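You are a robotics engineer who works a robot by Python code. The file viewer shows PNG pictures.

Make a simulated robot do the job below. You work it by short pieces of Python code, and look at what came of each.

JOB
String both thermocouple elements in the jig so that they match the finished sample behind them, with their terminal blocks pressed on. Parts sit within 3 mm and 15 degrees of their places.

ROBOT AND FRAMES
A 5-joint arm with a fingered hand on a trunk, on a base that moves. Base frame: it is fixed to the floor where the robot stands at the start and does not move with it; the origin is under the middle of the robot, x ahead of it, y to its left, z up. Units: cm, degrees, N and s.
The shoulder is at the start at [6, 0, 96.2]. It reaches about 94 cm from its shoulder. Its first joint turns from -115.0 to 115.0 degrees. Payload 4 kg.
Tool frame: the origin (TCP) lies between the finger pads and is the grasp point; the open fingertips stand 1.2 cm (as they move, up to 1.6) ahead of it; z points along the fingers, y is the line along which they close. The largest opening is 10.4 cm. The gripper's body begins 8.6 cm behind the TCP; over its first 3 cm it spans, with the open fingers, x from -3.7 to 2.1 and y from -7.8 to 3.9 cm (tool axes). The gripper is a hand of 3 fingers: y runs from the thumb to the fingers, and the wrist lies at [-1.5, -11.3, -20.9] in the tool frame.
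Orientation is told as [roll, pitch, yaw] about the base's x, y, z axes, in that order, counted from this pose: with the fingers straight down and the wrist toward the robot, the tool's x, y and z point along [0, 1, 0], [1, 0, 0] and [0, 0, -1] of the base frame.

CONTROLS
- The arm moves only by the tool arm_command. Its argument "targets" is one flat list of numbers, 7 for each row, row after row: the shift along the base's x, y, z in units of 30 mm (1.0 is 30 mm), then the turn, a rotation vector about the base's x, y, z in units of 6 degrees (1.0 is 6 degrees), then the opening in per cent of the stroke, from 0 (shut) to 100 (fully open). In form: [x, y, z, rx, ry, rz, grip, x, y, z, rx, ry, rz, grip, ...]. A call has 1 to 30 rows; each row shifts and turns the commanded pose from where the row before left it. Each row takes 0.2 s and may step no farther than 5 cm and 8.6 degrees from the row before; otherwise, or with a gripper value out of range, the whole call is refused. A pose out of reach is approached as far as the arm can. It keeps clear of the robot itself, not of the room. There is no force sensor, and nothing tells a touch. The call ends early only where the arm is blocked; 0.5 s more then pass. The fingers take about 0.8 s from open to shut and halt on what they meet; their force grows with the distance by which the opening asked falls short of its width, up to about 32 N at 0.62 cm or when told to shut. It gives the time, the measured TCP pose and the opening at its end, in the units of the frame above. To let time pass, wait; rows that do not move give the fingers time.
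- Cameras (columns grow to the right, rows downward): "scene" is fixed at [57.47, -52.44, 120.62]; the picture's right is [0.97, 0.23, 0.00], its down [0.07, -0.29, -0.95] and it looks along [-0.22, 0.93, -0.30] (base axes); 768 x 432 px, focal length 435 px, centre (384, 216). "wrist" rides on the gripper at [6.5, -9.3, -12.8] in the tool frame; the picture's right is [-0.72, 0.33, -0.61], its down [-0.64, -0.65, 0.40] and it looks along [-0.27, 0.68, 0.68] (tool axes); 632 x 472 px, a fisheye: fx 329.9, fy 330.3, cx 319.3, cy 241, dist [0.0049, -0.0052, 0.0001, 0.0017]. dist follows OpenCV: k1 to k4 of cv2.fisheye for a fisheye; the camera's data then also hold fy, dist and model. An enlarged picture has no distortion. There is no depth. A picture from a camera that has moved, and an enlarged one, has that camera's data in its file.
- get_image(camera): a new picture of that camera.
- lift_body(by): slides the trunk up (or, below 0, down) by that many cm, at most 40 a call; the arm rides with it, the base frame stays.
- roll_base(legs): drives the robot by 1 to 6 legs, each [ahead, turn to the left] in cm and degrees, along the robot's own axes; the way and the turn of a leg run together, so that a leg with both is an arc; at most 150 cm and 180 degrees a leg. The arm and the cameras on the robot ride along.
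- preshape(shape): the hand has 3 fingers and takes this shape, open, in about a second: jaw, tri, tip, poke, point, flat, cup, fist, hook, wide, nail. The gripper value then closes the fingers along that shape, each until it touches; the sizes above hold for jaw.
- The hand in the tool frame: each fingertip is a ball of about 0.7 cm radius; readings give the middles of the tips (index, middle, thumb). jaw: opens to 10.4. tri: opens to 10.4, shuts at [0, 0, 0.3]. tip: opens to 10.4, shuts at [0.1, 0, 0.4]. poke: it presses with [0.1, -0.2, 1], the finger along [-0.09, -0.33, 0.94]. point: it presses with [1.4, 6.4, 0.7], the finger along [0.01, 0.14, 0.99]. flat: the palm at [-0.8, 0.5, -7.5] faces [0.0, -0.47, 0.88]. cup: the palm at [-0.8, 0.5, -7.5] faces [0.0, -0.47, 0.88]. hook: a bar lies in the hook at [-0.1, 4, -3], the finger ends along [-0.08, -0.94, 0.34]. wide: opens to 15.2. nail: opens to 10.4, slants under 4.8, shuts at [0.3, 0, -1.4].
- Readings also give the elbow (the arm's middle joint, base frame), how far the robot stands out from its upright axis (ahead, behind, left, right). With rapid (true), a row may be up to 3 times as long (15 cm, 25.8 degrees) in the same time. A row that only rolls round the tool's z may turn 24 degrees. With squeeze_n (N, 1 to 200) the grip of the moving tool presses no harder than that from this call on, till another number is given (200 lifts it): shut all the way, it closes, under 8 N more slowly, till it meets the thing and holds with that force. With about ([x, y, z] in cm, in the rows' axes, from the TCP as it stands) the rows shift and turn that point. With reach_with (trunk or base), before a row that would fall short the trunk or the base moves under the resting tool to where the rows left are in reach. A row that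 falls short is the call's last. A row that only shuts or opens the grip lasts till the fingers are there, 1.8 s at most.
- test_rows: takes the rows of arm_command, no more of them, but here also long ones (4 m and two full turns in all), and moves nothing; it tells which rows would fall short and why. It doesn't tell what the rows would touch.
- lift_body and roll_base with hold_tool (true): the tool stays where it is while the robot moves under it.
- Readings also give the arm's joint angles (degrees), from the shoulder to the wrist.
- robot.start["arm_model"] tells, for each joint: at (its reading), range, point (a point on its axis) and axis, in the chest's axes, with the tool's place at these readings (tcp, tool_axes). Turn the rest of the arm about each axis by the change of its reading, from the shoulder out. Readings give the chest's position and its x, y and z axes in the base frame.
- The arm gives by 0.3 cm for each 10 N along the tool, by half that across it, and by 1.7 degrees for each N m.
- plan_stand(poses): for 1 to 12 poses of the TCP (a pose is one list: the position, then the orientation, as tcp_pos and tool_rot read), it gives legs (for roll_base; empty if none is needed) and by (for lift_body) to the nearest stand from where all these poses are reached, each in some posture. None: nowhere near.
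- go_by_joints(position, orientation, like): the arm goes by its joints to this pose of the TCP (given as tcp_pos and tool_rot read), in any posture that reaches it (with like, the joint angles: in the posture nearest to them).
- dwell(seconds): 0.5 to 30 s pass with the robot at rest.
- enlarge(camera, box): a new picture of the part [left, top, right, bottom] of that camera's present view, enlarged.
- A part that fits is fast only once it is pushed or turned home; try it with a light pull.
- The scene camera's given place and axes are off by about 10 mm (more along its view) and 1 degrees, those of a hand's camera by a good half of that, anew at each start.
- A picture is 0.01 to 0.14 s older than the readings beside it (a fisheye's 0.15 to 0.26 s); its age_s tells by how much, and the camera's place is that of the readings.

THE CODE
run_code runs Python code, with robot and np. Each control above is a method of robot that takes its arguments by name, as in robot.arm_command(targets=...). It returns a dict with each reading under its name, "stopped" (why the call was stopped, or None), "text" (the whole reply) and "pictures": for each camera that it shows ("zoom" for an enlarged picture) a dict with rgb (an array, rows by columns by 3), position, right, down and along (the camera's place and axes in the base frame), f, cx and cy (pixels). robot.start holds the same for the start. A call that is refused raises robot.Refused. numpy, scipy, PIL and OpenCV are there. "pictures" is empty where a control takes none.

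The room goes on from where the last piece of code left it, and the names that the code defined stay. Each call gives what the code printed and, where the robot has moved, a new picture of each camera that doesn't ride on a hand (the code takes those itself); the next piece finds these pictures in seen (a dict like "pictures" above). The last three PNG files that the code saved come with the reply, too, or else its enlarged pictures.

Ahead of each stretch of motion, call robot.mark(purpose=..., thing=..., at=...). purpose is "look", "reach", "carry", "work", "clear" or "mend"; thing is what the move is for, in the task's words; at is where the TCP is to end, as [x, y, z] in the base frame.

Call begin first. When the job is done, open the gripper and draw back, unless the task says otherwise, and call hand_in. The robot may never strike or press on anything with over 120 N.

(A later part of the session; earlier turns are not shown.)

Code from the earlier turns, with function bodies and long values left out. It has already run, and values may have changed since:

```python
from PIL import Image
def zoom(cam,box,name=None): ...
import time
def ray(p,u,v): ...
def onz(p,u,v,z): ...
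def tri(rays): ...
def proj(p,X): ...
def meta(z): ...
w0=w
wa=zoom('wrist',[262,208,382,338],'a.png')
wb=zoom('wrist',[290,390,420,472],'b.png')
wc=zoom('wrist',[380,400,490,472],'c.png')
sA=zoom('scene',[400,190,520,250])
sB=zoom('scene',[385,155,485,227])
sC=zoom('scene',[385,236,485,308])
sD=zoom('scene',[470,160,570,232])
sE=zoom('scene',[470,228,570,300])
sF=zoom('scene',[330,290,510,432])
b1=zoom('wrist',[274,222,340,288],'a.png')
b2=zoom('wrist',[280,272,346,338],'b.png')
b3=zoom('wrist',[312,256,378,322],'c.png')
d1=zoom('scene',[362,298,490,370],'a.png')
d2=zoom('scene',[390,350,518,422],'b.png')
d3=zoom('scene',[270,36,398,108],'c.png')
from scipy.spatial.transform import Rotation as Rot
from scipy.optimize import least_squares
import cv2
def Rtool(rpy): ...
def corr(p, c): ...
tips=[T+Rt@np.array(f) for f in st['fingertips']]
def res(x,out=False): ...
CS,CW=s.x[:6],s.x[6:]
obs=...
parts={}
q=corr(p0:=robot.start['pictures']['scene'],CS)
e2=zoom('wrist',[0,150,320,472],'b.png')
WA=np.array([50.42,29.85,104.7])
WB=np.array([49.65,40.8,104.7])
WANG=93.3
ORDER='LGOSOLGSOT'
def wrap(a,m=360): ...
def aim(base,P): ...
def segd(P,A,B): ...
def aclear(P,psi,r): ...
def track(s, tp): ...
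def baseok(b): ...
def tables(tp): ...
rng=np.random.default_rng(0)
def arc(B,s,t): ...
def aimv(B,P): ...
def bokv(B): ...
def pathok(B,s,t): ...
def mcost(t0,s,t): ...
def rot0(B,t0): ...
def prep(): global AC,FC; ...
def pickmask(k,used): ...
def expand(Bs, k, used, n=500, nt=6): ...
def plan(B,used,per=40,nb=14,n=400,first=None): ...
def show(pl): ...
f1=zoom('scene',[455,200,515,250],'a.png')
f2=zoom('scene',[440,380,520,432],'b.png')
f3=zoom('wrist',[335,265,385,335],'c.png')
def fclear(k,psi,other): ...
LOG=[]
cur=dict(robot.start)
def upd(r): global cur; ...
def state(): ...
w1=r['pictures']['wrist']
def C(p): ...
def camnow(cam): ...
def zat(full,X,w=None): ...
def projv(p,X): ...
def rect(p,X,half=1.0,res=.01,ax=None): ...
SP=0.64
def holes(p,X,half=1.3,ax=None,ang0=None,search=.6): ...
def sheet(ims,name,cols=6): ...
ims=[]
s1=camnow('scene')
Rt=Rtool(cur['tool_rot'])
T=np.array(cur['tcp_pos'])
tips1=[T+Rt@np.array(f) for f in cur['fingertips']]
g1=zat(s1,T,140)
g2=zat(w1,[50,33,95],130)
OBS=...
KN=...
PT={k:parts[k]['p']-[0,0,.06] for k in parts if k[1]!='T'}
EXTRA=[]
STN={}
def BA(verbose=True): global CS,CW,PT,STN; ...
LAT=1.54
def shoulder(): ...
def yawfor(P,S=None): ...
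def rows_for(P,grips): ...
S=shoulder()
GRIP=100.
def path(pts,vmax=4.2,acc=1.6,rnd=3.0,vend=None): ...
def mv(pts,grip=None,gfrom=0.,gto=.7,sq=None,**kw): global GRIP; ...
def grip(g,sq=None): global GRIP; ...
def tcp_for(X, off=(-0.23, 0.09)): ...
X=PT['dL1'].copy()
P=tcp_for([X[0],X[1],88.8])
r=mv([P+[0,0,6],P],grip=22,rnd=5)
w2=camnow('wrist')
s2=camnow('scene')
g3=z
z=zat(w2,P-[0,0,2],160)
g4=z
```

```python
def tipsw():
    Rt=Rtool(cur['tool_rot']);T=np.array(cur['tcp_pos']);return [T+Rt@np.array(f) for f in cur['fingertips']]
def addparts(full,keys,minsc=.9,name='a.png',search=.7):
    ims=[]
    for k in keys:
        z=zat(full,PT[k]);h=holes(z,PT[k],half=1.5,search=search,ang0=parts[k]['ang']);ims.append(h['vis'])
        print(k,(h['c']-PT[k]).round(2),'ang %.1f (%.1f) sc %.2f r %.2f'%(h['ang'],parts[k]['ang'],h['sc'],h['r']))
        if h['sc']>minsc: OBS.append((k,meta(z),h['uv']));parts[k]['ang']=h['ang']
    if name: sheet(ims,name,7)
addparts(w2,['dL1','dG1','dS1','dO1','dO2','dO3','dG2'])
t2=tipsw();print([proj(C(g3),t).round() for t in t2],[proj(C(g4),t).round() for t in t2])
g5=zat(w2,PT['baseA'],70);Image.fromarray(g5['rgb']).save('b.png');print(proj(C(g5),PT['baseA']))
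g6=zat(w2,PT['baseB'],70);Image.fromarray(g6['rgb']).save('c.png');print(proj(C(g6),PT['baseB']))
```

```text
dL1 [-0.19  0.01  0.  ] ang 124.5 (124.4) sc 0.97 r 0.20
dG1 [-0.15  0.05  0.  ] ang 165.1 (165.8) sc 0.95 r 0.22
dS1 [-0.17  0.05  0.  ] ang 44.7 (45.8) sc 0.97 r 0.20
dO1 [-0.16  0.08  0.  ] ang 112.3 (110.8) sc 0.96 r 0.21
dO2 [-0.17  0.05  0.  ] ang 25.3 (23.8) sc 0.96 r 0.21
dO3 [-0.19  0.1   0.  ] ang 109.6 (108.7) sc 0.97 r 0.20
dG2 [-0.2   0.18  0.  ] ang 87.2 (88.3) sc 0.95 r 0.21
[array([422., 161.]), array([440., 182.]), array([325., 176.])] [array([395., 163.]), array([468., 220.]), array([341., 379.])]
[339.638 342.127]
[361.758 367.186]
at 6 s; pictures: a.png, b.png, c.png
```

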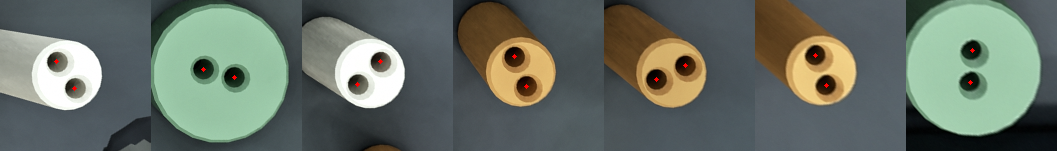

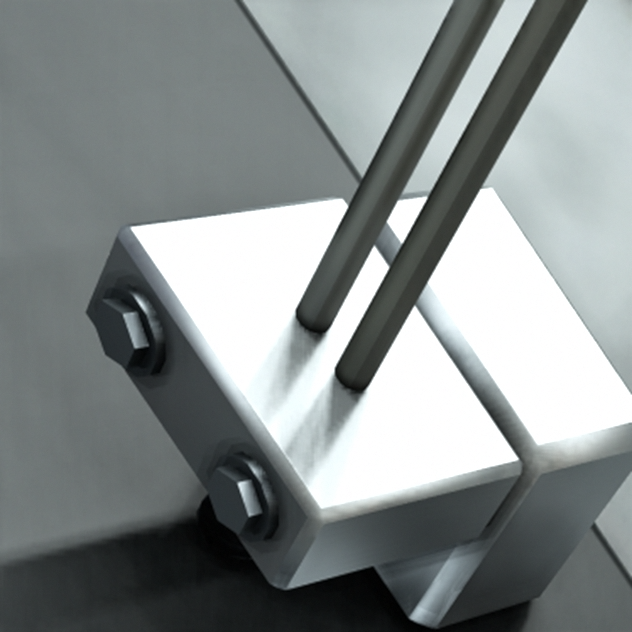

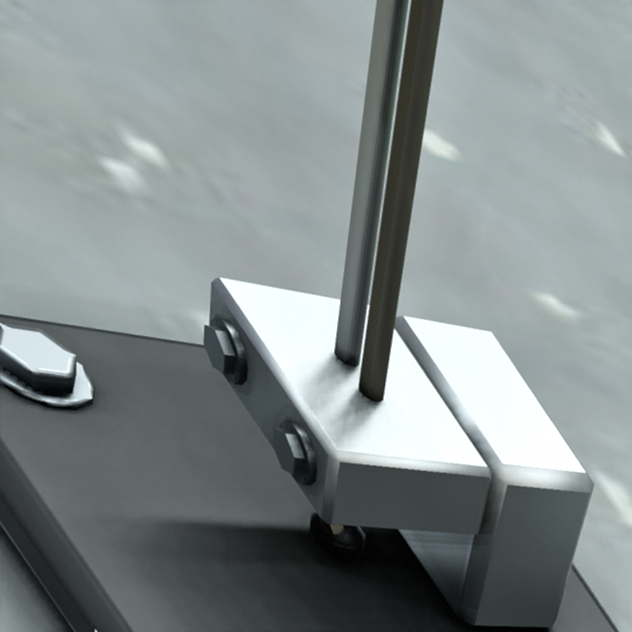

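```python
OBS+=[('baseA',meta(g5),(333,350)),('baseB',meta(g6),(359.5,376))]
KN+=[(t2[0],meta(g3),(430,157),.15),(t2[1],meta(g3),(447,187),.15),(t2[2],meta(g3),(335,181),.15)]
BA()
def draw(z,balls=(),cyls=(),pts=(),name=None):
    im=z['rgb'].copy();q=C(z)
    for b in balls:
        uv=projv(q,b);d=(b-q['position'])@q['along'];cv2.circle(im,tuple(np.round(uv).astype(int)),int(.7*q['f']/d),(255,0,0),1)
    for c,r_,*a in cyls:
        t=np.linspace(0,2*np.pi,40);e1,e2=a[0] if a else np.eye(3)[:2]
        uv=projv(q,np.asarray(c)+r_*(np.cos(t)[:,None]*e1+np.sin(t)[:,None]*e2))-.5;cv2.polylines(im,[np.round(uv*8).astype(np.int32)],True,(0,255,0),1,cv2.LINE_AA,3)
    for p in pts: cv2.circle(im,tuple(np.round(projv(q,p)-.5).astype(int)),2,(255,0,255),-1)
    if name: Image.fromarray(im).save(name)
    return im
X=PT['dL1']
cy=[(X+[0,0,.05],.7),(X+[0,0,-3.85],.7),(PT['dS1']+[0,0,.05],.7),(PT['dS1']+[0,0,-1.9],.7)]
g3b=zat(s2,np.array(cur['tcp_pos'])-[0,0,4],128)
draw(g3b,t2,cy,name='a.png');draw(g4,t2,cy,name='b.png')
for k in PT: print(k,PT[k].round(2))
for nm,gg,a,b in(('A',g5,(314,321),(352,379)),('B',g6,(347,358),(372,394))):
    z_=PT['base'+nm][2];d=onz(C(gg),*a,z_)-onz(C(gg),*b,z_);print(nm,np.degrees(np.arctan2(d[1],d[0])),np.linalg.norm(d))
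```

```text
CS [ 0.453  1.084  1.209  0.203 -1.864  0.523] [0.126 0.168 0.135 0.232 0.185 0.211]
CW [-0.11  -0.028 -0.38  -0.228 -0.142 -0.379] [0.159 0.126 0.136 0.146 0.14  0.085]
rms 0.3341186261544374 bad []
{'tipA': (array([ 50.25,  29.83, 104.88]), array([0.09, 0.2 , 0.09])), 'tipB': (array([ 49.52,  40.9 , 104.87]), array([0.11, 0.21, 0.1 ])), 'baseA': (array([50.27, 29.88, 84.56]), array([0.1 , 0.19, 0.11])), 'baseB': (array([49.62, 40.98, 84.57]), array([0.12, 0.21, 0.11])), 'dL1': (array([49.25, 16.47, 84.14]), array([0.08, 0.18, 0.1 ])), 'dO3': (array([55.89,  3.86, 82.23]), array([0.09, 0.19, 0.11])), 'dG2': (array([55.34, -2.86, 81.32]), array([0.1 , 0.19, 0.11])), 'bL1': (array([42.36, 74.97, 84.14]), array([0.23, 0.25, 0.11]))}
bL1 [42.36 74.97 84.14]
bS2 [46.1  81.   82.23]
bG2 [54.27 78.38 81.32]
bS1 [45.48 64.94 82.23]
bG1 [49.5  68.29 81.32]
bO1 [56.14 71.56 82.23]
bO2 [57.41 66.39 82.23]
bL2 [60.34 74.34 84.14]
bO3 [63.28 73.27 82.23]
dL1 [49.25 16.47 84.14]
dL2 [56.58 16.52 84.14]
dG1 [44.41 14.42 81.32]
dS1 [48.46 13.03 82.23]
dS2 [43.87  6.43 82.23]
dO1 [45.34  9.76 82.22]
dO2 [49.71 10.21 82.23]
dO3 [55.89  3.86 82.23]
dG2 [55.34 -2.86 81.32]
tipA [ 50.25  29.83 104.88]
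tipB [ 49.52  40.9  104.87]
baseA [50.27 29.88 84.56]
baseB [49.62 40.98 84.57]
A 92.3729371584896 0.6463726820037748
B 94.32597753109535 0.6573747686403739
at 6 s; pictures: a.png, b.png
```

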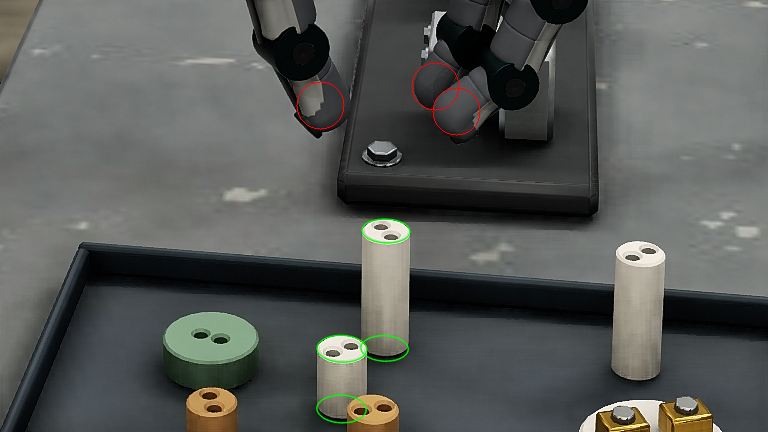

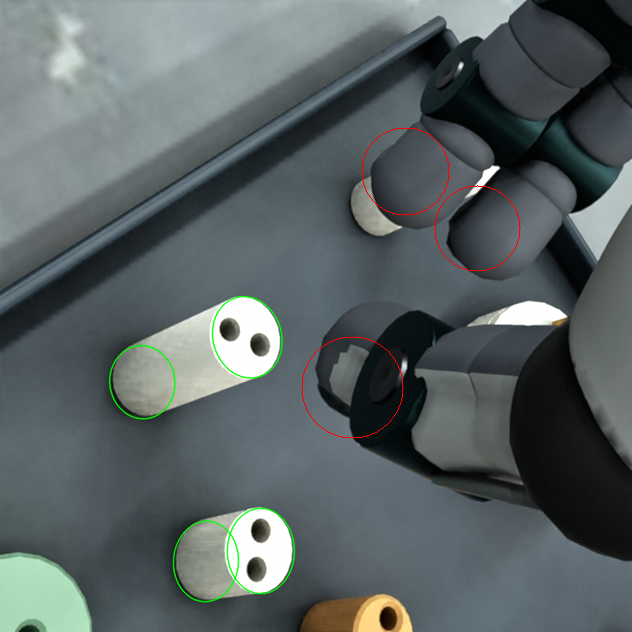

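```python
X=PT['dL1'];P=tcp_for([X[0],X[1],83.35])
r=mv([P+[0,0,3],P],vmax=2.0,acc=1.0)
def views(X,ws=110,ss=128,balls=False,cy=(),pts=()):
    global fw,fs,zw,zs
    fw=camnow('wrist');fs=camnow('scene');zw=zat(fw,X,ws);zs=zat(fs,X,ss)
    a=draw(zw,tipsw() if balls else (),cy,pts);b=draw(zs,tipsw() if balls else (),cy,pts)
    S=np.zeros((632,632+768,3),np.uint8);S[:,:632]=a;S[:432,632:]=b
    S[432:,632:632+268]=cv2.resize(fw['rgb'],(268,200),interpolation=cv2.INTER_AREA)
    Image.fromarray(S).save('a.png')
views(P,balls=True,cy=[(X+[0,0,.08],.7)])
```

```text
err [ 0.05 -0.16  0.01] t 6.9 tcp [49.13, 16.49, 83.36] rot [0.0, 0.1, 23.5] gap 2.18 base [0.07, -0.12, -61.9] chest [0.09, 0.04, 96.22] q [-85.4, 16.2, 0.0, 121.0, 0.0, 5.9, 0.0]
at 7 s; pictures: scene, a.png
```

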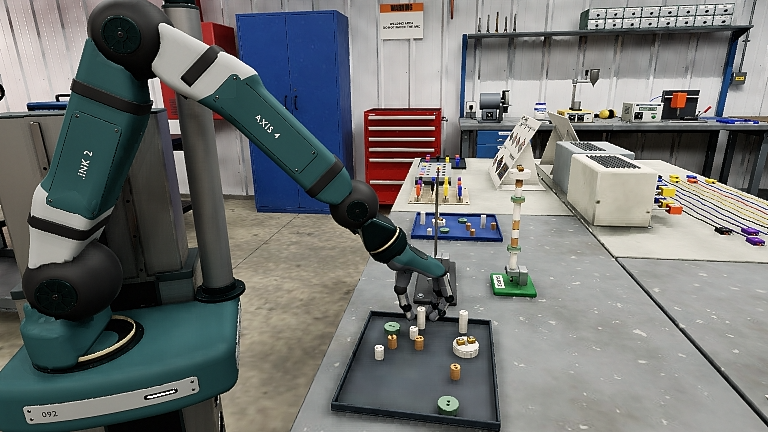

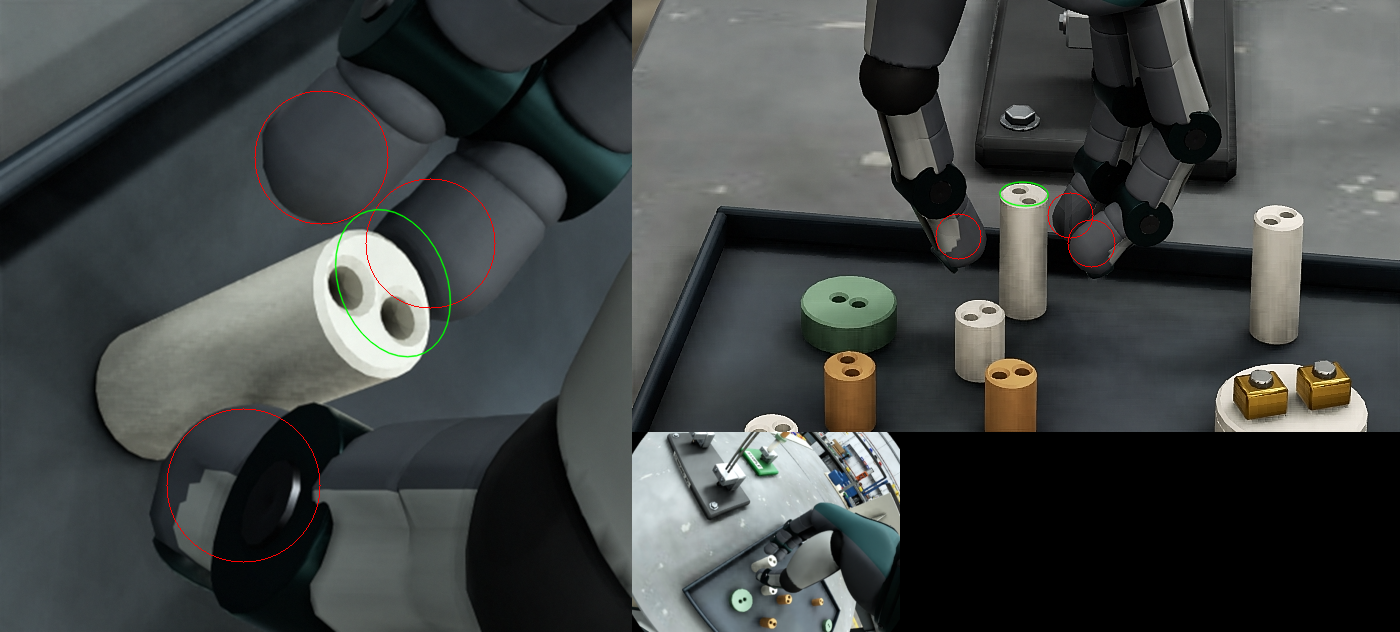

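```python
print(meta(fw),meta(zw));old=zw
views(P,balls=True,cy=[(X+[0,0,.08],.7)])
print(meta(fw),meta(zw));print(robot.get_image(camera='wrist')['text'])
for p_ in(w0,w1,w2,fw):
    c=(robot.start if p_ is w0 else LOG[0] if p_ is w1 else LOG[1] if p_ is w2 else cur)
    Rt=Rtool(c['tool_rot']);print(Rt.T@(p_['position']-c['tcp_pos']),Rt.T@p_['along'],p_['age_s'])
```

```text
{'position': array([37.96, 18.84, 96.1 ]), 'right': array([ 0.587, -0.529,  0.613]), 'down': array([-0.344, -0.848, -0.403]), 'along': array([ 0.733,  0.026, -0.68 ]), 'f': 329.9, 'cx': 319.3, 'cy': 241.0, 'fy': 330.3, 'dist': array([ 0.005, -0.005,  0.   ,  0.002]), 'model': 'fisheye', 'age_s': 0.214, 'cam': 'wrist'} {'position': array([37.96, 18.84, 96.1 ]), 'right': array([ 0.587, -0.529,  0.613]), 'down': array([-0.344, -0.848, -0.403]), 'along': array([ 0.733,  0.026, -0.68 ]), 'f': 1790.6, 'cx': 305.8, 'cy': -43.4, 'age_s': 0.214, 'cam': 'wrist', 'st': 3}
{'position': array([37.96, 18.84, 96.1 ]), 'right': array([ 0.587, -0.529,  0.613]), 'down': array([-0.344, -0.848, -0.403]), 'along': array([ 0.733,  0.026, -0.68 ]), 'f': 329.9, 'cx': 319.3, 'cy': 241.0, 'fy': 330.3, 'dist': array([ 0.005, -0.005,  0.   ,  0.002]), 'model': 'fisheye', 'age_s': 0.214, 'cam': 'wrist'} {'position': array([37.96, 18.84, 96.1 ]), 'right': array([ 0.587, -0.529,  0.613]), 'down': array([-0.344, -0.848, -0.403]), 'along': array([ 0.733,  0.026, -0.68 ]), 'f': 1790.6, 'cx': 305.8, 'cy': -43.4, 'age_s': 0.214, 'cam': 'wrist', 'st': 3}
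taken
[  6.625  -9.327 -12.74 ] [-0.267  0.683  0.679] 0.19
[  6.345  -9.257 -12.734] [-0.269  0.683  0.679] 0.218
[  6.531  -9.275 -12.784] [-0.268  0.685  0.677] 0.218
[  6.609  -9.329 -12.724] [-0.268  0.684  0.679] 0.214
at 7 s; pictures: a.png
```

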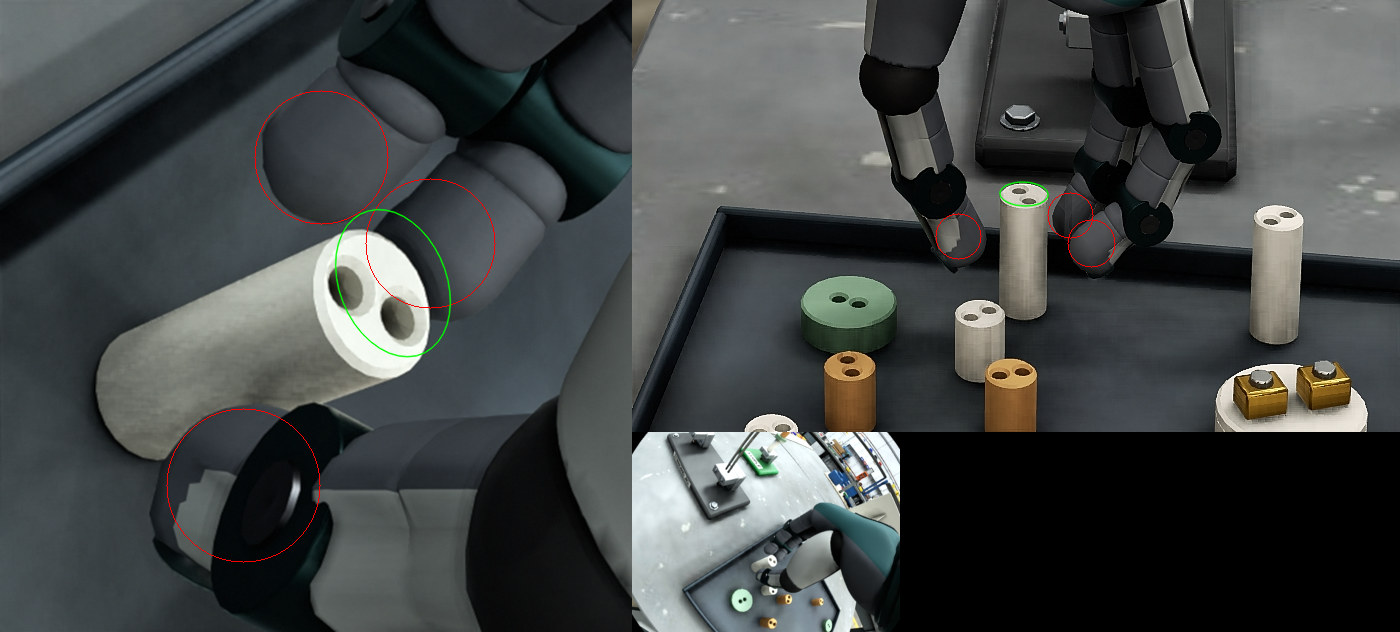

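```python
upd(robot.dwell(seconds=.5));state();print(cur['fingertips'])
views(P,balls=True,cy=[(X+[0,0,.08],.7)])
print(meta(fw))
```

```text
t 7.4 tcp [49.15, 16.5, 83.35] rot [0.0, 0.1, 23.5] gap 2.18 base [0.07, -0.12, -61.9] chest [0.1, 0.04, 96.22] q [-85.4, 16.2, 0.0, 121.0, 0.0, 5.8, 0.0]
[[0.55, 1.73, 0.38], [-1.05, 1.85, 0.42], [-0.03, -1.87, 0.29]]
{'position': array([37.97, 18.85, 96.08]), 'right': array([ 0.587, -0.529,  0.613]), 'down': array([-0.343, -0.848, -0.403]), 'along': array([ 0.733,  0.026, -0.68 ]), 'f': 329.9, 'cx': 319.3, 'cy': 241.0, 'fy': 330.3, 'dist': array([ 0.005, -0.005,  0.   ,  0.002]), 'model': 'fisheye', 'age_s': 0.189, 'cam': 'wrist'}
at 7 s; pictures: scene, a.png
```

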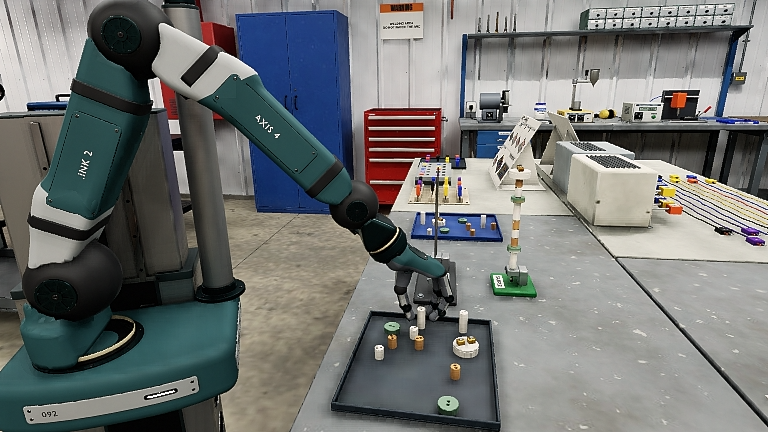

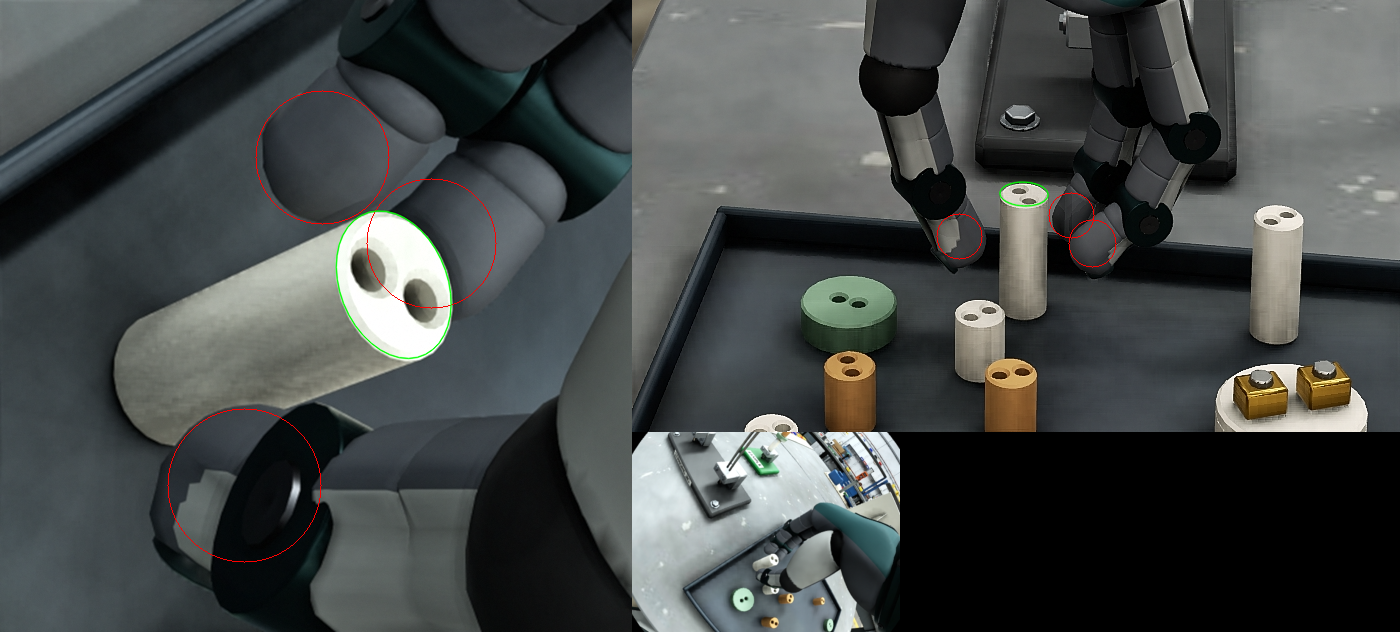

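```python
addparts(fw,['dL1','dG1'],name=None)
import inspect
LOOSE={2}
src=open('/dev/null').read()
def BA(verbose=True):
    global CS,CW,PT,STN
    names=sorted({o[0] for o in OBS});sts=sorted({o[1]['st'] for o in OBS if o[1]['cam']=='wrist'})
    ni={n:12+3*i for i,n in enumerate(names)};o0=12+3*len(names);si={s_:o0+6*i for i,s_ in enumerate(sts)}
    x0=np.r_[CS,CW,np.concatenate([PT[n] for n in names]),np.concatenate([STN.get(s_,np.zeros(6)) for s_ in sts])]
    allo=[(o[0],o[1],o[2],(.02 if o[1]['cam']=='wrist' else .04) if len(o)<4 else o[3]) for o in OBS]+list(KN)
    Ms=[]
    for o in allo:
        p=o[1];U,_,Vt=np.linalg.svd(np.array([p['right'],p['down'],p['along']]).T);Ms.append(U@Vt)
    Ms=np.array(Ms);pos=np.array([o[1]['position'] for o in allo]);isw=np.array([o[1]['cam']=='wrist' for o in allo])
    dn=np.array([[(o[2][0]-o[1]['cx'])/o[1]['f'],(o[2][1]-o[1]['cy'])/o[1]['f'],1] for o in allo]);dn/=np.linalg.norm(dn,axis=1)[:,None]
    e1=np.cross([0,1,0],dn);e1/=np.linalg.norm(e1,axis=1)[:,None];e2=np.cross(dn,e1);sg=np.array([o[3] for o in allo])
    pi=np.array([ni[o[0]] for o in OBS])[:,None]+np.arange(3);kn=np.array([o[0] for o in KN])
    sj=np.array([si.get(o[1]['st'],o0) for o in allo])[:,None]+np.arange(6)
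    ss=np.array([[.07,.07,.07,.07,.07,.3 if s_ in LOOSE else .04] for s_ in sts])
    def f(x):
        X=np.r_[x[pi],kn];c=np.where(isw[:,None],x[6:12],x[:6]);d=x[sj]*isw[:,None]
        v=Rot.from_rotvec(-np.radians(d[:,:3])).apply(X-pos-d[:,3:])
        v=np.einsum('nji,nj->ni',Ms,v)-c[:,3:];v=Rot.from_rotvec(-np.radians(c[:,:3])).apply(v)
        r=[(np.c_[(v*e1).sum(1),(v*e2).sum(1)]/sg[:,None]).ravel()]
        for t in('L','SO','G'):
            z=np.array([x[ni[n]+2] for n in names if n[0] in 'bd' and n[1] in t and len(n)==3]);r.append((z-z.mean())/.02)
        g=lambda n:x[ni[n]:ni[n]+3]
        r+=[(g('tipA')-g('baseA'))[:2]/.3,(g('tipB')-g('baseB'))[:2]/.3,[(g('tipA')-g('tipB'))[2]/.04,(g('baseA')-g('baseB'))[2]/.04]]
        r+=[x[:3]/.8,x[3:6]/1.,x[6:9]/.5,x[9:12]/.55,(x[o0:].reshape(-1,6)/ss).ravel()]
        return np.concatenate(r)
    s=least_squares(f,x0,loss='soft_l1',f_scale=2);x=s.x;CS,CW=x[:6].copy(),x[6:12].copy()
    for n in names: PT[n]=x[ni[n]:ni[n]+3].copy()
    for k in parts:
        if k in PT: parts[k]['p']=PT[k]+[0,0,.06]
    STN={s_:x[si[s_]:si[s_]+6].copy() for s_ in sts}
    if verbose:
        sd=np.sqrt(np.diag(np.linalg.inv(s.jac.T@s.jac)));r=f(x)[:2*len(allo)].reshape(-1,2)
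        print('CS',CS,sd[:6]);print('CW',CW,sd[6:12]);print('rms',r.std(),'bad',[(allo[i][0],allo[i][1]['cam'],allo[i][1]['st'],r[i].round(1)) for i in np.where(abs(r).max(1)>3)[0]])
        print({n:(PT[n].round(2),sd[ni[n]:ni[n]+3].round(2)) for n in('tipA','tipB','baseA','baseB','dL1','dO3','dG2','bL1')});print({k:v.round(2) for k,v in list(STN.items())[-5:]})
BA()
MOUNT=np.array([6.53,-9.30,-12.75])
def tcpcam(full): return np.array(full['position'])-Rtool(cur['tool_rot'])@MOUNT
def intool(full,X): return Rtool(cur['tool_rot']).T@(np.asarray(X)-tcpcam(full))
h=holes(zat(fw,PT['dL1']),PT['dL1'],ang0=124);print(intool(fw,h['c']),h['ang'])
```

```text
dL1 [ 0.05 -0.02  0.  ] ang 124.2 (124.5) sc 0.95 r 0.21
dG1 [-0.05 -0.05  0.  ] ang 164.6 (165.1) sc 0.92 r 0.23
CS [ 0.459  1.111  1.258  0.146 -1.87   0.619] [0.116 0.166 0.126 0.23  0.172 0.208]
CW [-0.177 -0.082 -0.36  -0.161 -0.023 -0.276] [0.15  0.131 0.135 0.15  0.145 0.09 ]
rms 0.3481856613793397 bad []
{'tipA': (array([ 50.24,  29.64, 104.91]), array([0.08, 0.2 , 0.09])), 'tipB': (array([ 49.51,  40.77, 104.89]), array([0.1 , 0.21, 0.09])), 'baseA': (array([50.25, 29.71, 84.64]), array([0.09, 0.2 , 0.11])), 'baseB': (array([49.61, 40.83, 84.65]), array([0.11, 0.21, 0.11])), 'dL1': (array([49.22, 16.34, 84.24]), array([0.08, 0.19, 0.1 ])), 'dO3': (array([55.83,  3.76, 82.34]), array([0.09, 0.2 , 0.11])), 'dG2': (array([55.27, -2.94, 81.43]), array([0.1 , 0.19, 0.11])), 'bL1': (array([42.37, 74.66, 84.24]), array([0.22, 0.26, 0.1 ]))}
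{0: array([-0.01,  0.01,  0.  , -0.01,  0.  ,  0.01]), 1: array([-0.01, -0.02,  0.02, -0.01,  0.01, -0.01]), 2: array([-0.01,  0.02, -0.01, -0.04, -0.01,  0.19]), 4: array([ 0.  , -0.01, -0.  ,  0.05, -0.01, -0.  ])}
[-0.227 -0.006 -0.929] 124.10099495923058
at 7 s; pictures: 085_zoom.png, 086_zoom.png, 087_zoom.png
```

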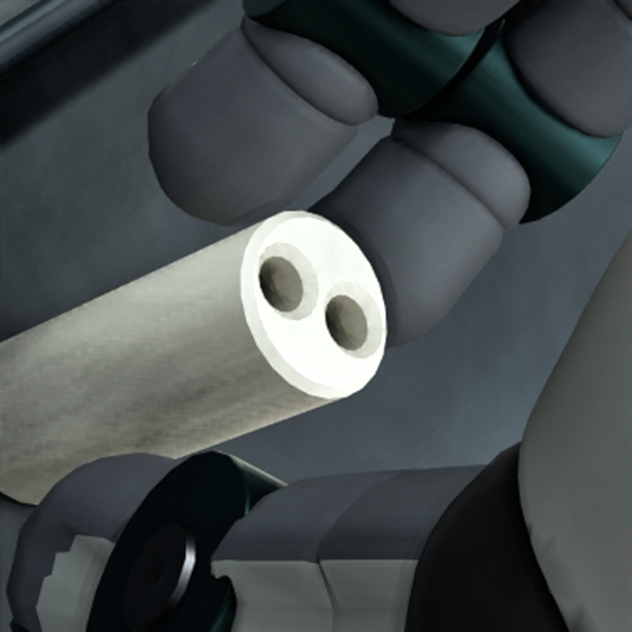

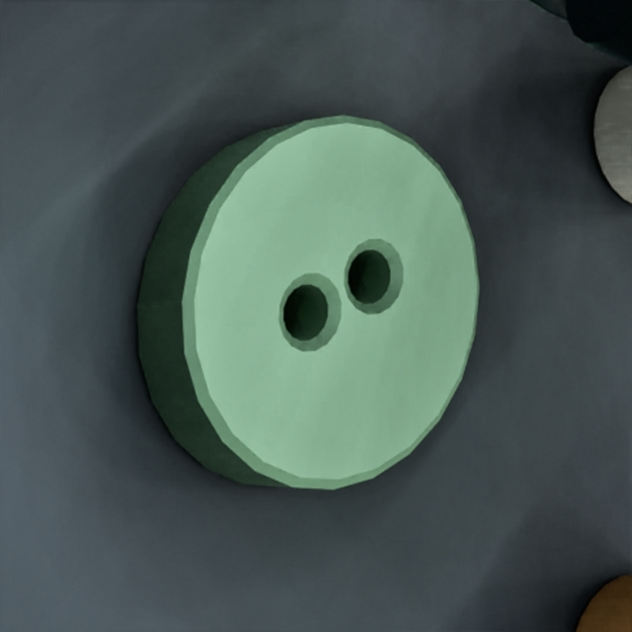

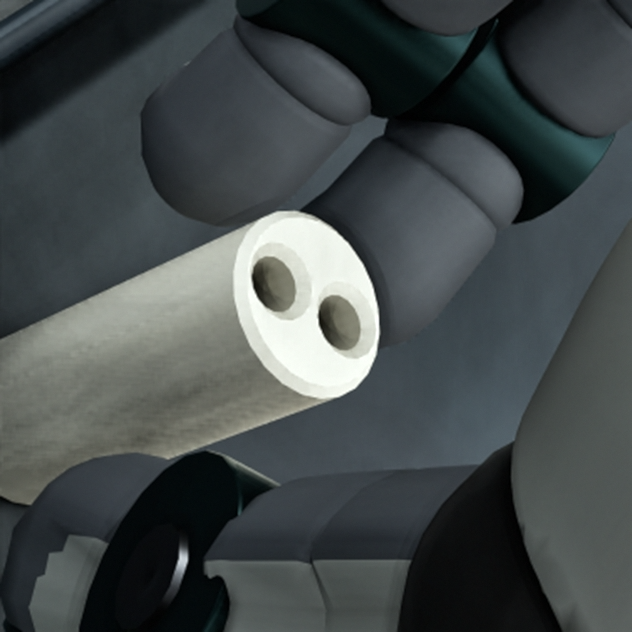

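```python
def rest(): upd(robot.dwell(seconds=.5))
grip(0,sq=5);rest();state();print(cur['fingertips'])
X=PT['dL1'];views(X-[0,0,1.5],cy=[(X+[0,0,.06],.7),(X+[0,0,-3.7],.7)])
h=holes(zat(fw,X),X,ang0=124);print(intool(fw,h['c']),h['ang'],h['sc'])
h=holes(zat(fs,X),X,ang0=124);print(h['c']-X,h['ang'],h['sc'])
```

```text
t 8.5 tcp [49.15, 16.5, 83.36] rot [0.0, 0.1, 23.5] gap 0.78 base [0.07, -0.12, -61.9] chest [0.1, 0.05, 96.22] q [-85.4, 16.2, 0.0, 121.0, 0.0, 5.8, 0.0]
[[0.6, 0.98, 0.35], [-1.09, 0.61, 0.31], [0.07, -1.35, 0.34]]
t 9.0 tcp [49.14, 16.5, 83.36] rot [0.0, 0.1, 23.5] gap 0.67 base [0.07, -0.12, -61.9] chest [0.09, 0.04, 96.22] q [-85.4, 16.2, 0.0, 121.0, 0.0, 5.8, 0.0]
[[0.6, 0.98, 0.35], [-1.09, 0.61, 0.31], [0.07, -1.35, 0.34]]
[-0.29  -0.094 -0.909] 127.53320814057439 0.93112993
[-0.078 -0.057  0.   ] 127.23199543637617 0.9095469
at 9 s; pictures: scene, a.png
```

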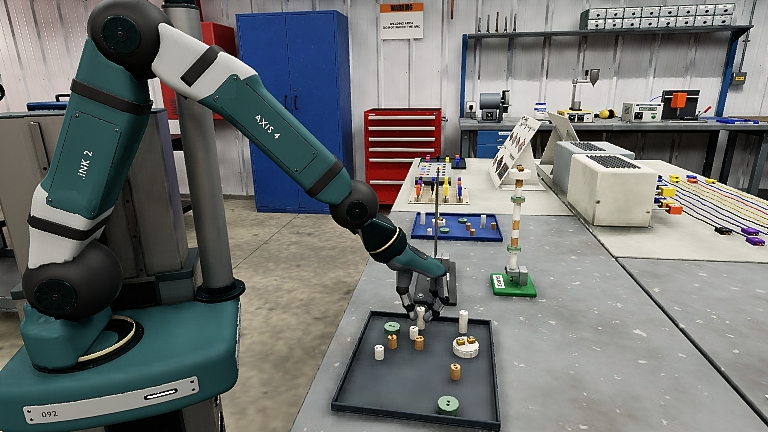

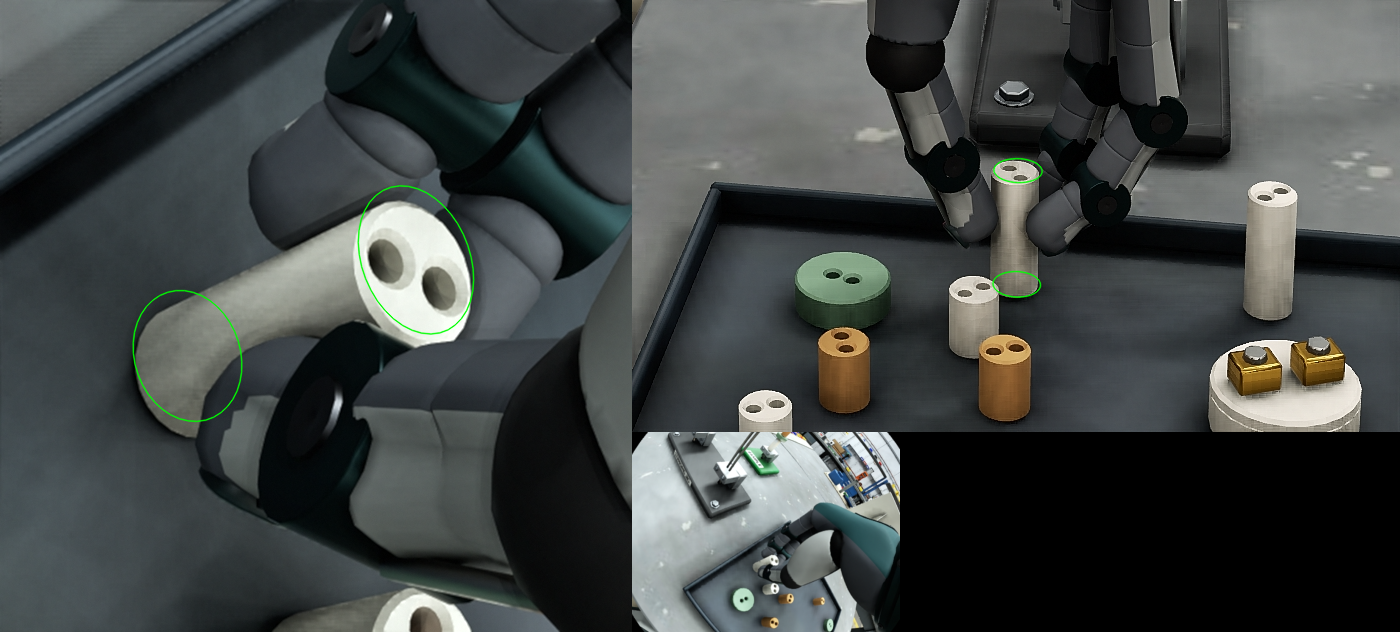

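```python
import os;print(os.cpu_count())
zz=zat(fw,X);h=holes(zz,X,ang0=127)
KN.append((tcpcam(fw)+Rtool(cur['tool_rot'])@[-.05,-.10,-.91],meta(zz),h['uv'],.07))
OBS.append(('hL1',meta(zz),h['uv']));zz=zat(fs,X);OBS.append(('hL1',meta(zz),holes(zz,X,ang0=127)['uv']));PT['hL1']=X.copy()
BA()
WA=PT['tipA'].copy();WB=PT['tipB'].copy()
ZT=PT['dS1'][2]
for k,p_,a,b in (('bT',b1,(312,322),(346,372)),('dT',d1,(594,244),(657,235))):
    parts[k]['p']=(onz(C(p_),*a,ZT+.55)+onz(C(p_),*b,ZT+.55))/2;print(k,parts[k]['p'])
blue=[onz(C(sA),*uv,ZT-.8)[:2] for uv in [(110,168),(608,180),(655,333),(72,312)]]
dark=[onz(C(sF),*uv,ZT-.8)[:2] for uv in [(236,63),(598,92),(627,405),(114,343)]];print(blue,dark)
prep()
def place_opts(B,k,goal,n=4000):
    Wp=WA if k[0]=='d' else WB;B1=np.repeat(np.array([B],float),n,0)
    t2=rng.normal(0,25,n)*(rng.random(n)<.95);t20=np.where(rng.random(n)<.25,rng.uniform(-70,70,n),0);s2=np.zeros(n);B10=rot0(B1,t20)
    for _ in range(9):
        f=aimv(arc(B10,s2,t2),Wp)[0]-goal;g=(aimv(arc(B10,s2+.1,t2),Wp)[0]-goal-f)/.1
        s2=s2-np.clip(f/np.where(abs(g)<1e-3,1e-3,g),-35,35)
    B2=arc(B10,s2,t2);p2,r2,q2=aimv(B2,Wp)
    ok=(abs(p2-goal)<.1)&(r2>40)&(r2<73)&(abs(q2)<106)&(abs(s2)<140)&pathok(B10,s2,t2)
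    c=mcost(t20,s2,t2)[ok];m=np.c_[t20,s2,t2][ok];B2=B2[ok];o=np.argsort(c)
    _,ix=np.unique(np.round(B2[o]/[3,6,6]).astype(int)@[1,100,10000],return_index=True);ix=o[np.sort(ix)[:60]]
    return [(c[j],B2[j],[(k,np.zeros(3),np.array(B,float),0,m[j],B2[j],goal)]) for j in ix]
def plan(start,used,per=40,nb=14,n=400,order=None):
    hc={k:.75*abs(wrap(WANG-parts[k]['ang'],180)-(-33 if k[0]=='b' else 22)) for k in parts}
    beams={frozenset(used):start}
    for step in range(20-len(used)):
        new={}
        for u,L in beams.items():
            Bs=np.array([l[1] for l in L]);c0=np.array([l[0] for l in L])
            for k in parts:
                if k in u or ORDER[sum(o[0]==k[0] for o in u)]!=k[1]: continue
                if order and step<len(order) and k!=order[step]: continue
                e=expand(Bs,k,u,n=n*(1 if len(L)>5 else 30))
                if e is None or len(e[0])==0: continue
                c=c0[e[0]]+e[1];o=np.argsort(c);key=np.round(e[6][o]/([6,10,14] if per<100 else [3,5,7])).astype(int)@[1,100,10000]
                _,ix=np.unique(key,return_index=True);ix=o[np.sort(ix)[:per]]
                new.setdefault(u|{k},[]).extend((c[j],e[6][j],L[e[0][j]][2]+[(k,e[2][j],e[3][j],e[4][j],e[5][j],e[6][j],e[7][j])]) for j in ix)
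        if not new: print('dead end',step);return (1e9,None,[])
        for u in new: new[u]=sorted(new[u],key=lambda l:l[0])[:per]
        ks=sorted(new,key=lambda u:new[u][0][0]+sum(hc[k] for k in parts if k not in u))[:nb]
        beams={u:new[u] for u in ks}
    return min((l for L in beams.values() for l in L),key=lambda l:l[0])
goal=cur['tool_rot'][2]+wrap(WANG-127.4,180);print(goal)
st0=place_opts(cur['robot x, y, heading'],'dL1',goal)
t_=time.time();pl=plan(st0,['dL1'],per=50,nb=40,n=300);print(time.time()-t_);show(pl)
```

```text
2
CS [ 0.436  1.021  1.256  0.266 -1.897  0.718] [0.114 0.138 0.119 0.187 0.169 0.171]
CW [-0.143 -0.111 -0.437 -0.285 -0.124 -0.269] [0.139 0.127 0.107 0.083 0.084 0.09 ]
rms 0.3467573568270825 bad []
{'tipA': (array([ 50.2 ,  29.8 , 104.86]), array([0.07, 0.12, 0.07])), 'tipB': (array([ 49.45,  40.92, 104.83]), array([0.09, 0.13, 0.07])), 'baseA': (array([50.2 , 29.87, 84.58]), array([0.08, 0.11, 0.09])), 'baseB': (array([49.55, 40.97, 84.59]), array([0.09, 0.14, 0.09])), 'dL1': (array([49.2 , 16.49, 84.18]), array([0.07, 0.09, 0.08])), 'dO3': (array([55.82,  3.91, 82.28]), array([0.08, 0.1 , 0.09])), 'dG2': (array([55.27, -2.79, 81.37]), array([0.09, 0.1 , 0.09])), 'bL1': (array([42.23, 74.81, 84.18]), array([0.18, 0.19, 0.09]))}
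{0: array([ 0.  ,  0.  ,  0.01, -0.  ,  0.01,  0.02]), 1: array([-0.01, -0.01,  0.01, -0.02,  0.01, -0.01]), 2: array([-0.01,  0.02, -0.02, -0.04, -0.02,  0.17]), 4: array([ 0.  , -0.01, -0.  ,  0.05, -0.02, -0.01]), 6: array([ 0.01,  0.  ,  0.  ,  0.  ,  0.02, -0.  ])}
bT [46.988 75.139 82.825]
dT [57.141 10.889 82.825]
[array([39.366, 83.225]), array([63.937, 85.013]), array([65.183, 62.917]), array([40.678, 61.493])] [array([39.557, 18.901]), array([61.141, 19.432]), array([61.782, -5.232]), array([40.007, -5.77 ])]
-10.600000000000009
51.37440323829651
cost 2596
dL1 [0. 0. 0.] [  0.  -0. -62.] psi 0 r 51 | [-18. -45.  -8.] [ -5.  45. -88.] psi -11 r 56
dG2 [ 0. 22.  0.] [ -4.  22. -88.] psi -19 r 62 | [  0. -25.  15.] [ -8.  47. -73.] psi -13 r 58
bL2 [0. 0. 0.] [ -8.  47. -73.] psi 25 r 74 | [ 0. 11. -6.] [ -6.  37. -79.] psi 9 r 55
dO3 [0. 0. 0.] [ -6.  37. -79.] psi -25 r 66 | [  0. -46. -30.] [  -3.   83. -108.] psi -42 r 72
bG1 [0. 0. 0.] [  -3.   83. -108.] psi -11 r 55 | [ 0. 63. 26.] [ -8.  20. -82.] psi 24 r 63
dS1 [0. 0. 0.] [ -8.  20. -82.] psi -3 r 56 | [ 0. 35. 23.] [  3. -12. -59.] psi 46 r 65
dO1 [0. 0. 0.] [  3. -12. -59.] psi 33 r 48 | [  0. -34. -19.] [ -9.  19. -78.] psi 14 r 60
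dL2 [ 0.  3. -8.] [ -9.  16. -86.] psi 4 r 65 | [ 0. 39. 33.] [  4. -20. -53.] psi 51 r 69
dG1 [0. 0. 0.] [  4. -20. -53.] psi 45 r 53 | [-30. -85.  10.] [-12.  64. -74.] psi -26 r 67
dS2 [0. 0. 0.] [-12.  64. -74.] psi -44 r 75 | [ 0. 46.  7.] [  3.  20. -66.] psi 17 r 47
bO2 [ 0. -7.  2.] [  0.  27. -65.] psi 39 r 71 | [  0. -50. -35.] [  -6.   76. -100.] psi -28 r 63
bS1 [0. 0. 0.] [  -6.   76. -100.] psi -7 r 53 | [  5. -20.   0.] [ -4.  95. -95.] psi -43 r 73
bO3 [  0. -15.  29.] [ -7. 110. -66.] psi -26 r 74 | [-43. 107.  50.] [  4.   7. -59.] psi 41 r 58
bL1 [   0. -103.  -46.] [  -9.  106. -106.] psi -27 r 59 | [ 0. 96. 37.] [ -5.  11. -69.] psi 33 r 63
bG2 [-20. -55.  -0.] [ -6.  66. -89.] psi 15 r 63 | [  0. -25. -11.] [  -4.   91. -100.] psi -40 r 70
bS2 [0. 0. 0.] [  -4.   91. -100.] psi -6 r 51 | [ 0. 76. 32.] [  4.  16. -68.] psi 34 r 53
bO1 [  0. -11.   7.] [ -1.  26. -61.] psi 42 r 74 | [  0. -16.  -0.] [ -9.  39. -61.] psi 6 r 55
bT [0. 0. 0.] [ -9.  39. -61.] psi 37 r 67 | [  0. -17. -11.] [-15.  55. -72.] psi -9 r 64
dO2 [0. 0. 0.] [-15.  55. -72.] psi -33 r 74 | [ 0. 56.  1.] [  3.   2. -71.] psi 35 r 57
dT [  0. -61. -35.] [   1.   62. -105.] psi -39 r 74 | [ 0. 55. 35.] [  3.   8. -70.] psi 30 r 53
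at 9 s; pictures: 097_zoom.png, 098_zoom.png
```

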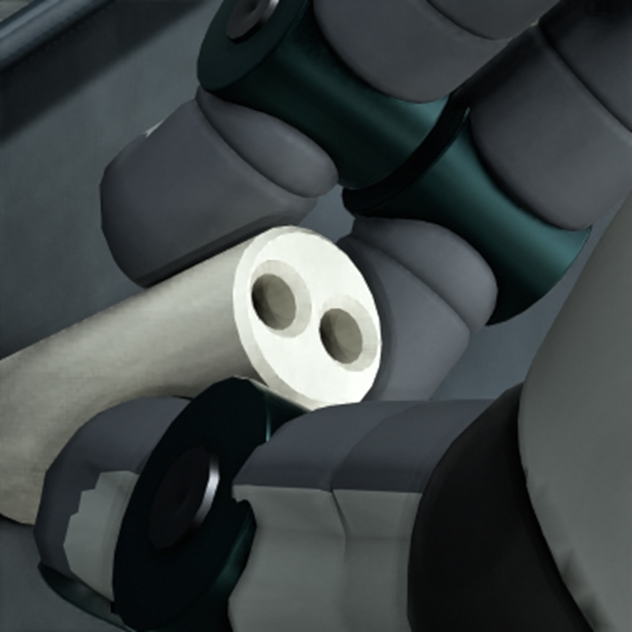

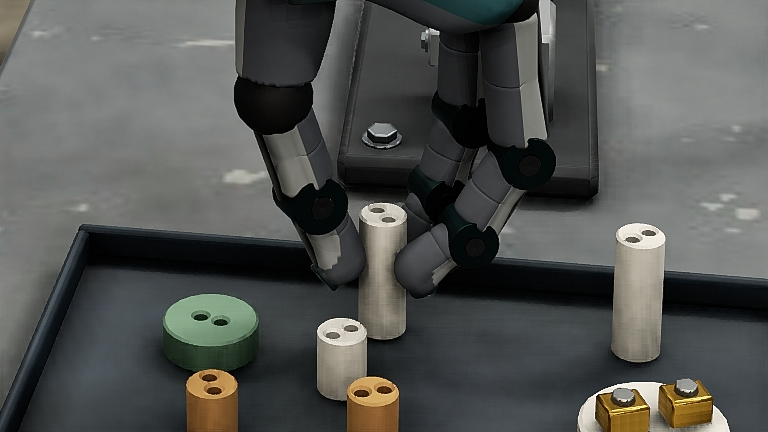

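```python
PLAN=pl[2]
def drive(m):
    legs=[]
    if abs(m[0])>.5: legs.append([0,float(m[0])])
    if abs(m[1])>.2 or abs(m[2])>.5: legs.append([float(m[1]),float(m[2])])
    if not legs: return
    exp=arc(rot0(np.array(cur['robot x, y, heading'],float),m[0]),m[1],m[2])
    r=upd(robot.roll_base(legs=legs));print('drive',np.round(legs,1).tolist(),'off',(np.array(r['robot x, y, heading'])-exp).round(1));state()
def relpose(Bnew,Pnew):
    # where the TCP must be now so that the drive to Bnew carries it to Pnew
    B=np.array(cur['robot x, y, heading']);a=np.radians(B[2]-Bnew[2]);R2=np.array([[np.cos(a),-np.sin(a)],[np.sin(a),np.cos(a)]])
    return np.r_[B[:2]+R2@(np.asarray(Pnew)[:2]-Bnew[:2]),Pnew[2]]
k,_,_,_,m2,B2,_=PLAN[0]
robot.mark(purpose='carry',thing='long white bead',at=[50.2,29.8,106.5])
T=np.array(cur['tcp_pos']);Pr=relpose(B2,[WA[0],WA[1],96.5]);print(Pr)
mv([T+[0,0,6],Pr])
upd(robot.lift_body(by=14));state()
drive(m2);rest()
T=np.array(cur['tcp_pos']);views(T+[0,0,-3],ws=150)
```

```text
[56.124 10.602 96.5  ]
err [0.25 0.12 0.01] t 10.8 tcp [56.37, 10.72, 96.51] rot [0.2, -0.2, 14.8] gap 0.64 base [0.07, -0.12, -61.9] chest [0.11, 0.05, 96.22] q [-77.0, 11.8, 0.0, 102.6, 0.0, 28.5, 0.3]
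t 13.1 tcp [56.22, 10.7, 110.45] rot [0.2, -0.3, 14.9] gap 0.84 base [0.07, -0.12, -61.9] chest [0.05, 0.04, 110.06] q [-77.0, 11.6, 0.0, 102.7, 0.0, 28.5, 0.3]
drive [[0.0, -17.6], [-45.2, -8.4]] off [-0.1  0.4 -0.2]
t 16.8 tcp [50.35, 29.61, 110.59] rot [0.2, -0.2, -11.5] gap 0.68 base [-4.96, 45.1, -88.1] chest [-4.89, 44.96, 110.08] q [-77.0, 11.7, 0.0, 102.6, 0.0, 28.6, 0.3]
at 17 s; pictures: scene, a.png
```

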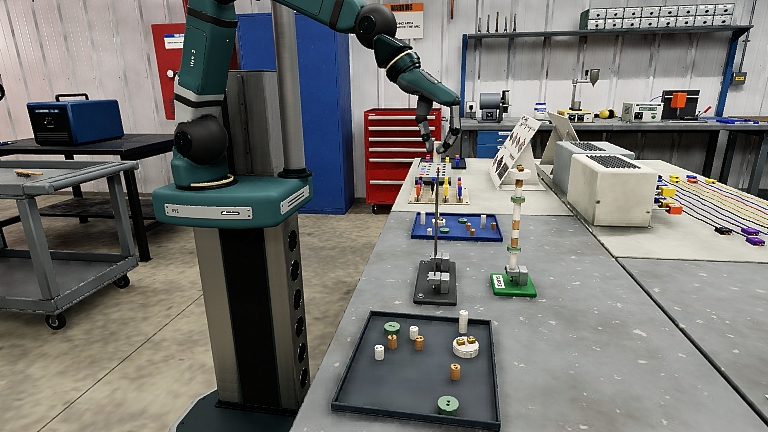

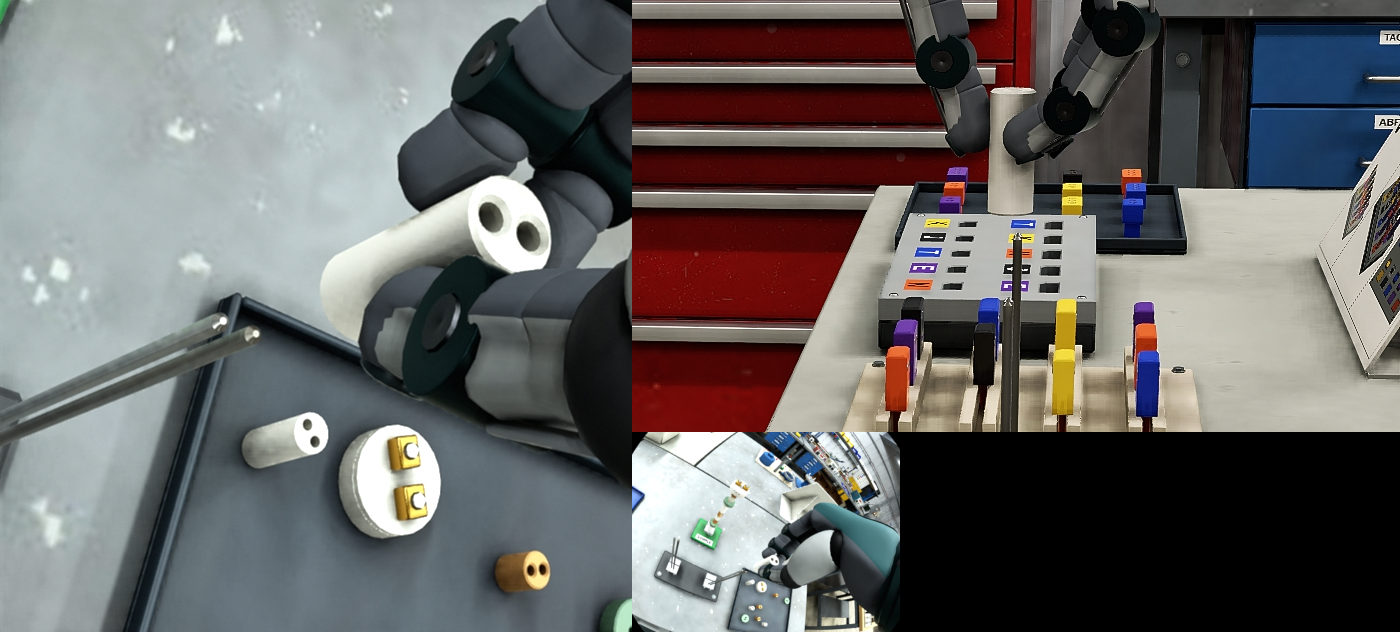

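```python
print([onz(C(fs),*uv,0).round() for uv in [(55,329),(121,288)]])
z=zat(fw,WA,40);draw(z,pts=[WA+[0,.32,0],WA-[0,.32,0]],name='a.png');print(meta(z));gt=z
z=zat(fs,WA+[0,0,3.3],64);Image.fromarray(cv2.resize(z['rgb'][:,250:520],None,fx=2,fy=2,interpolation=cv2.INTER_CUBIC)).save('b.png');print(meta(z),proj(C(z),WA));gs_=z
z=zat(fw,PT['baseA'],40);draw(z,pts=[PT['baseA']],name='c.png');gb=z
```

```text
[array([-156.,  110.,    0.]), array([-159.,  158.,    0.])]
{'position': array([ 42.48,  37.79, 123.37]), 'right': array([ 0.174, -0.771,  0.613]), 'down': array([-0.766, -0.497, -0.408]), 'along': array([ 0.619, -0.399, -0.677]), 'f': 2357.6, 'cx': 720.8, 'cy': -330.4, 'age_s': 0.214, 'cam': 'wrist', 'st': 10}
{'position': array([ 57.47, -52.44, 120.62]), 'right': array([0.973, 0.23 , 0.   ]), 'down': array([ 0.07 , -0.294, -0.953]), 'along': array([-0.219,  0.928, -0.302]), 'f': 5220.8, 'cx': -252.0, 'cy': 888.0, 'age_s': 0.079, 'cam': 'scene', 'st': 10} [379.959 419.116]
at 17 s; pictures: a.png, b.png, c.png
```

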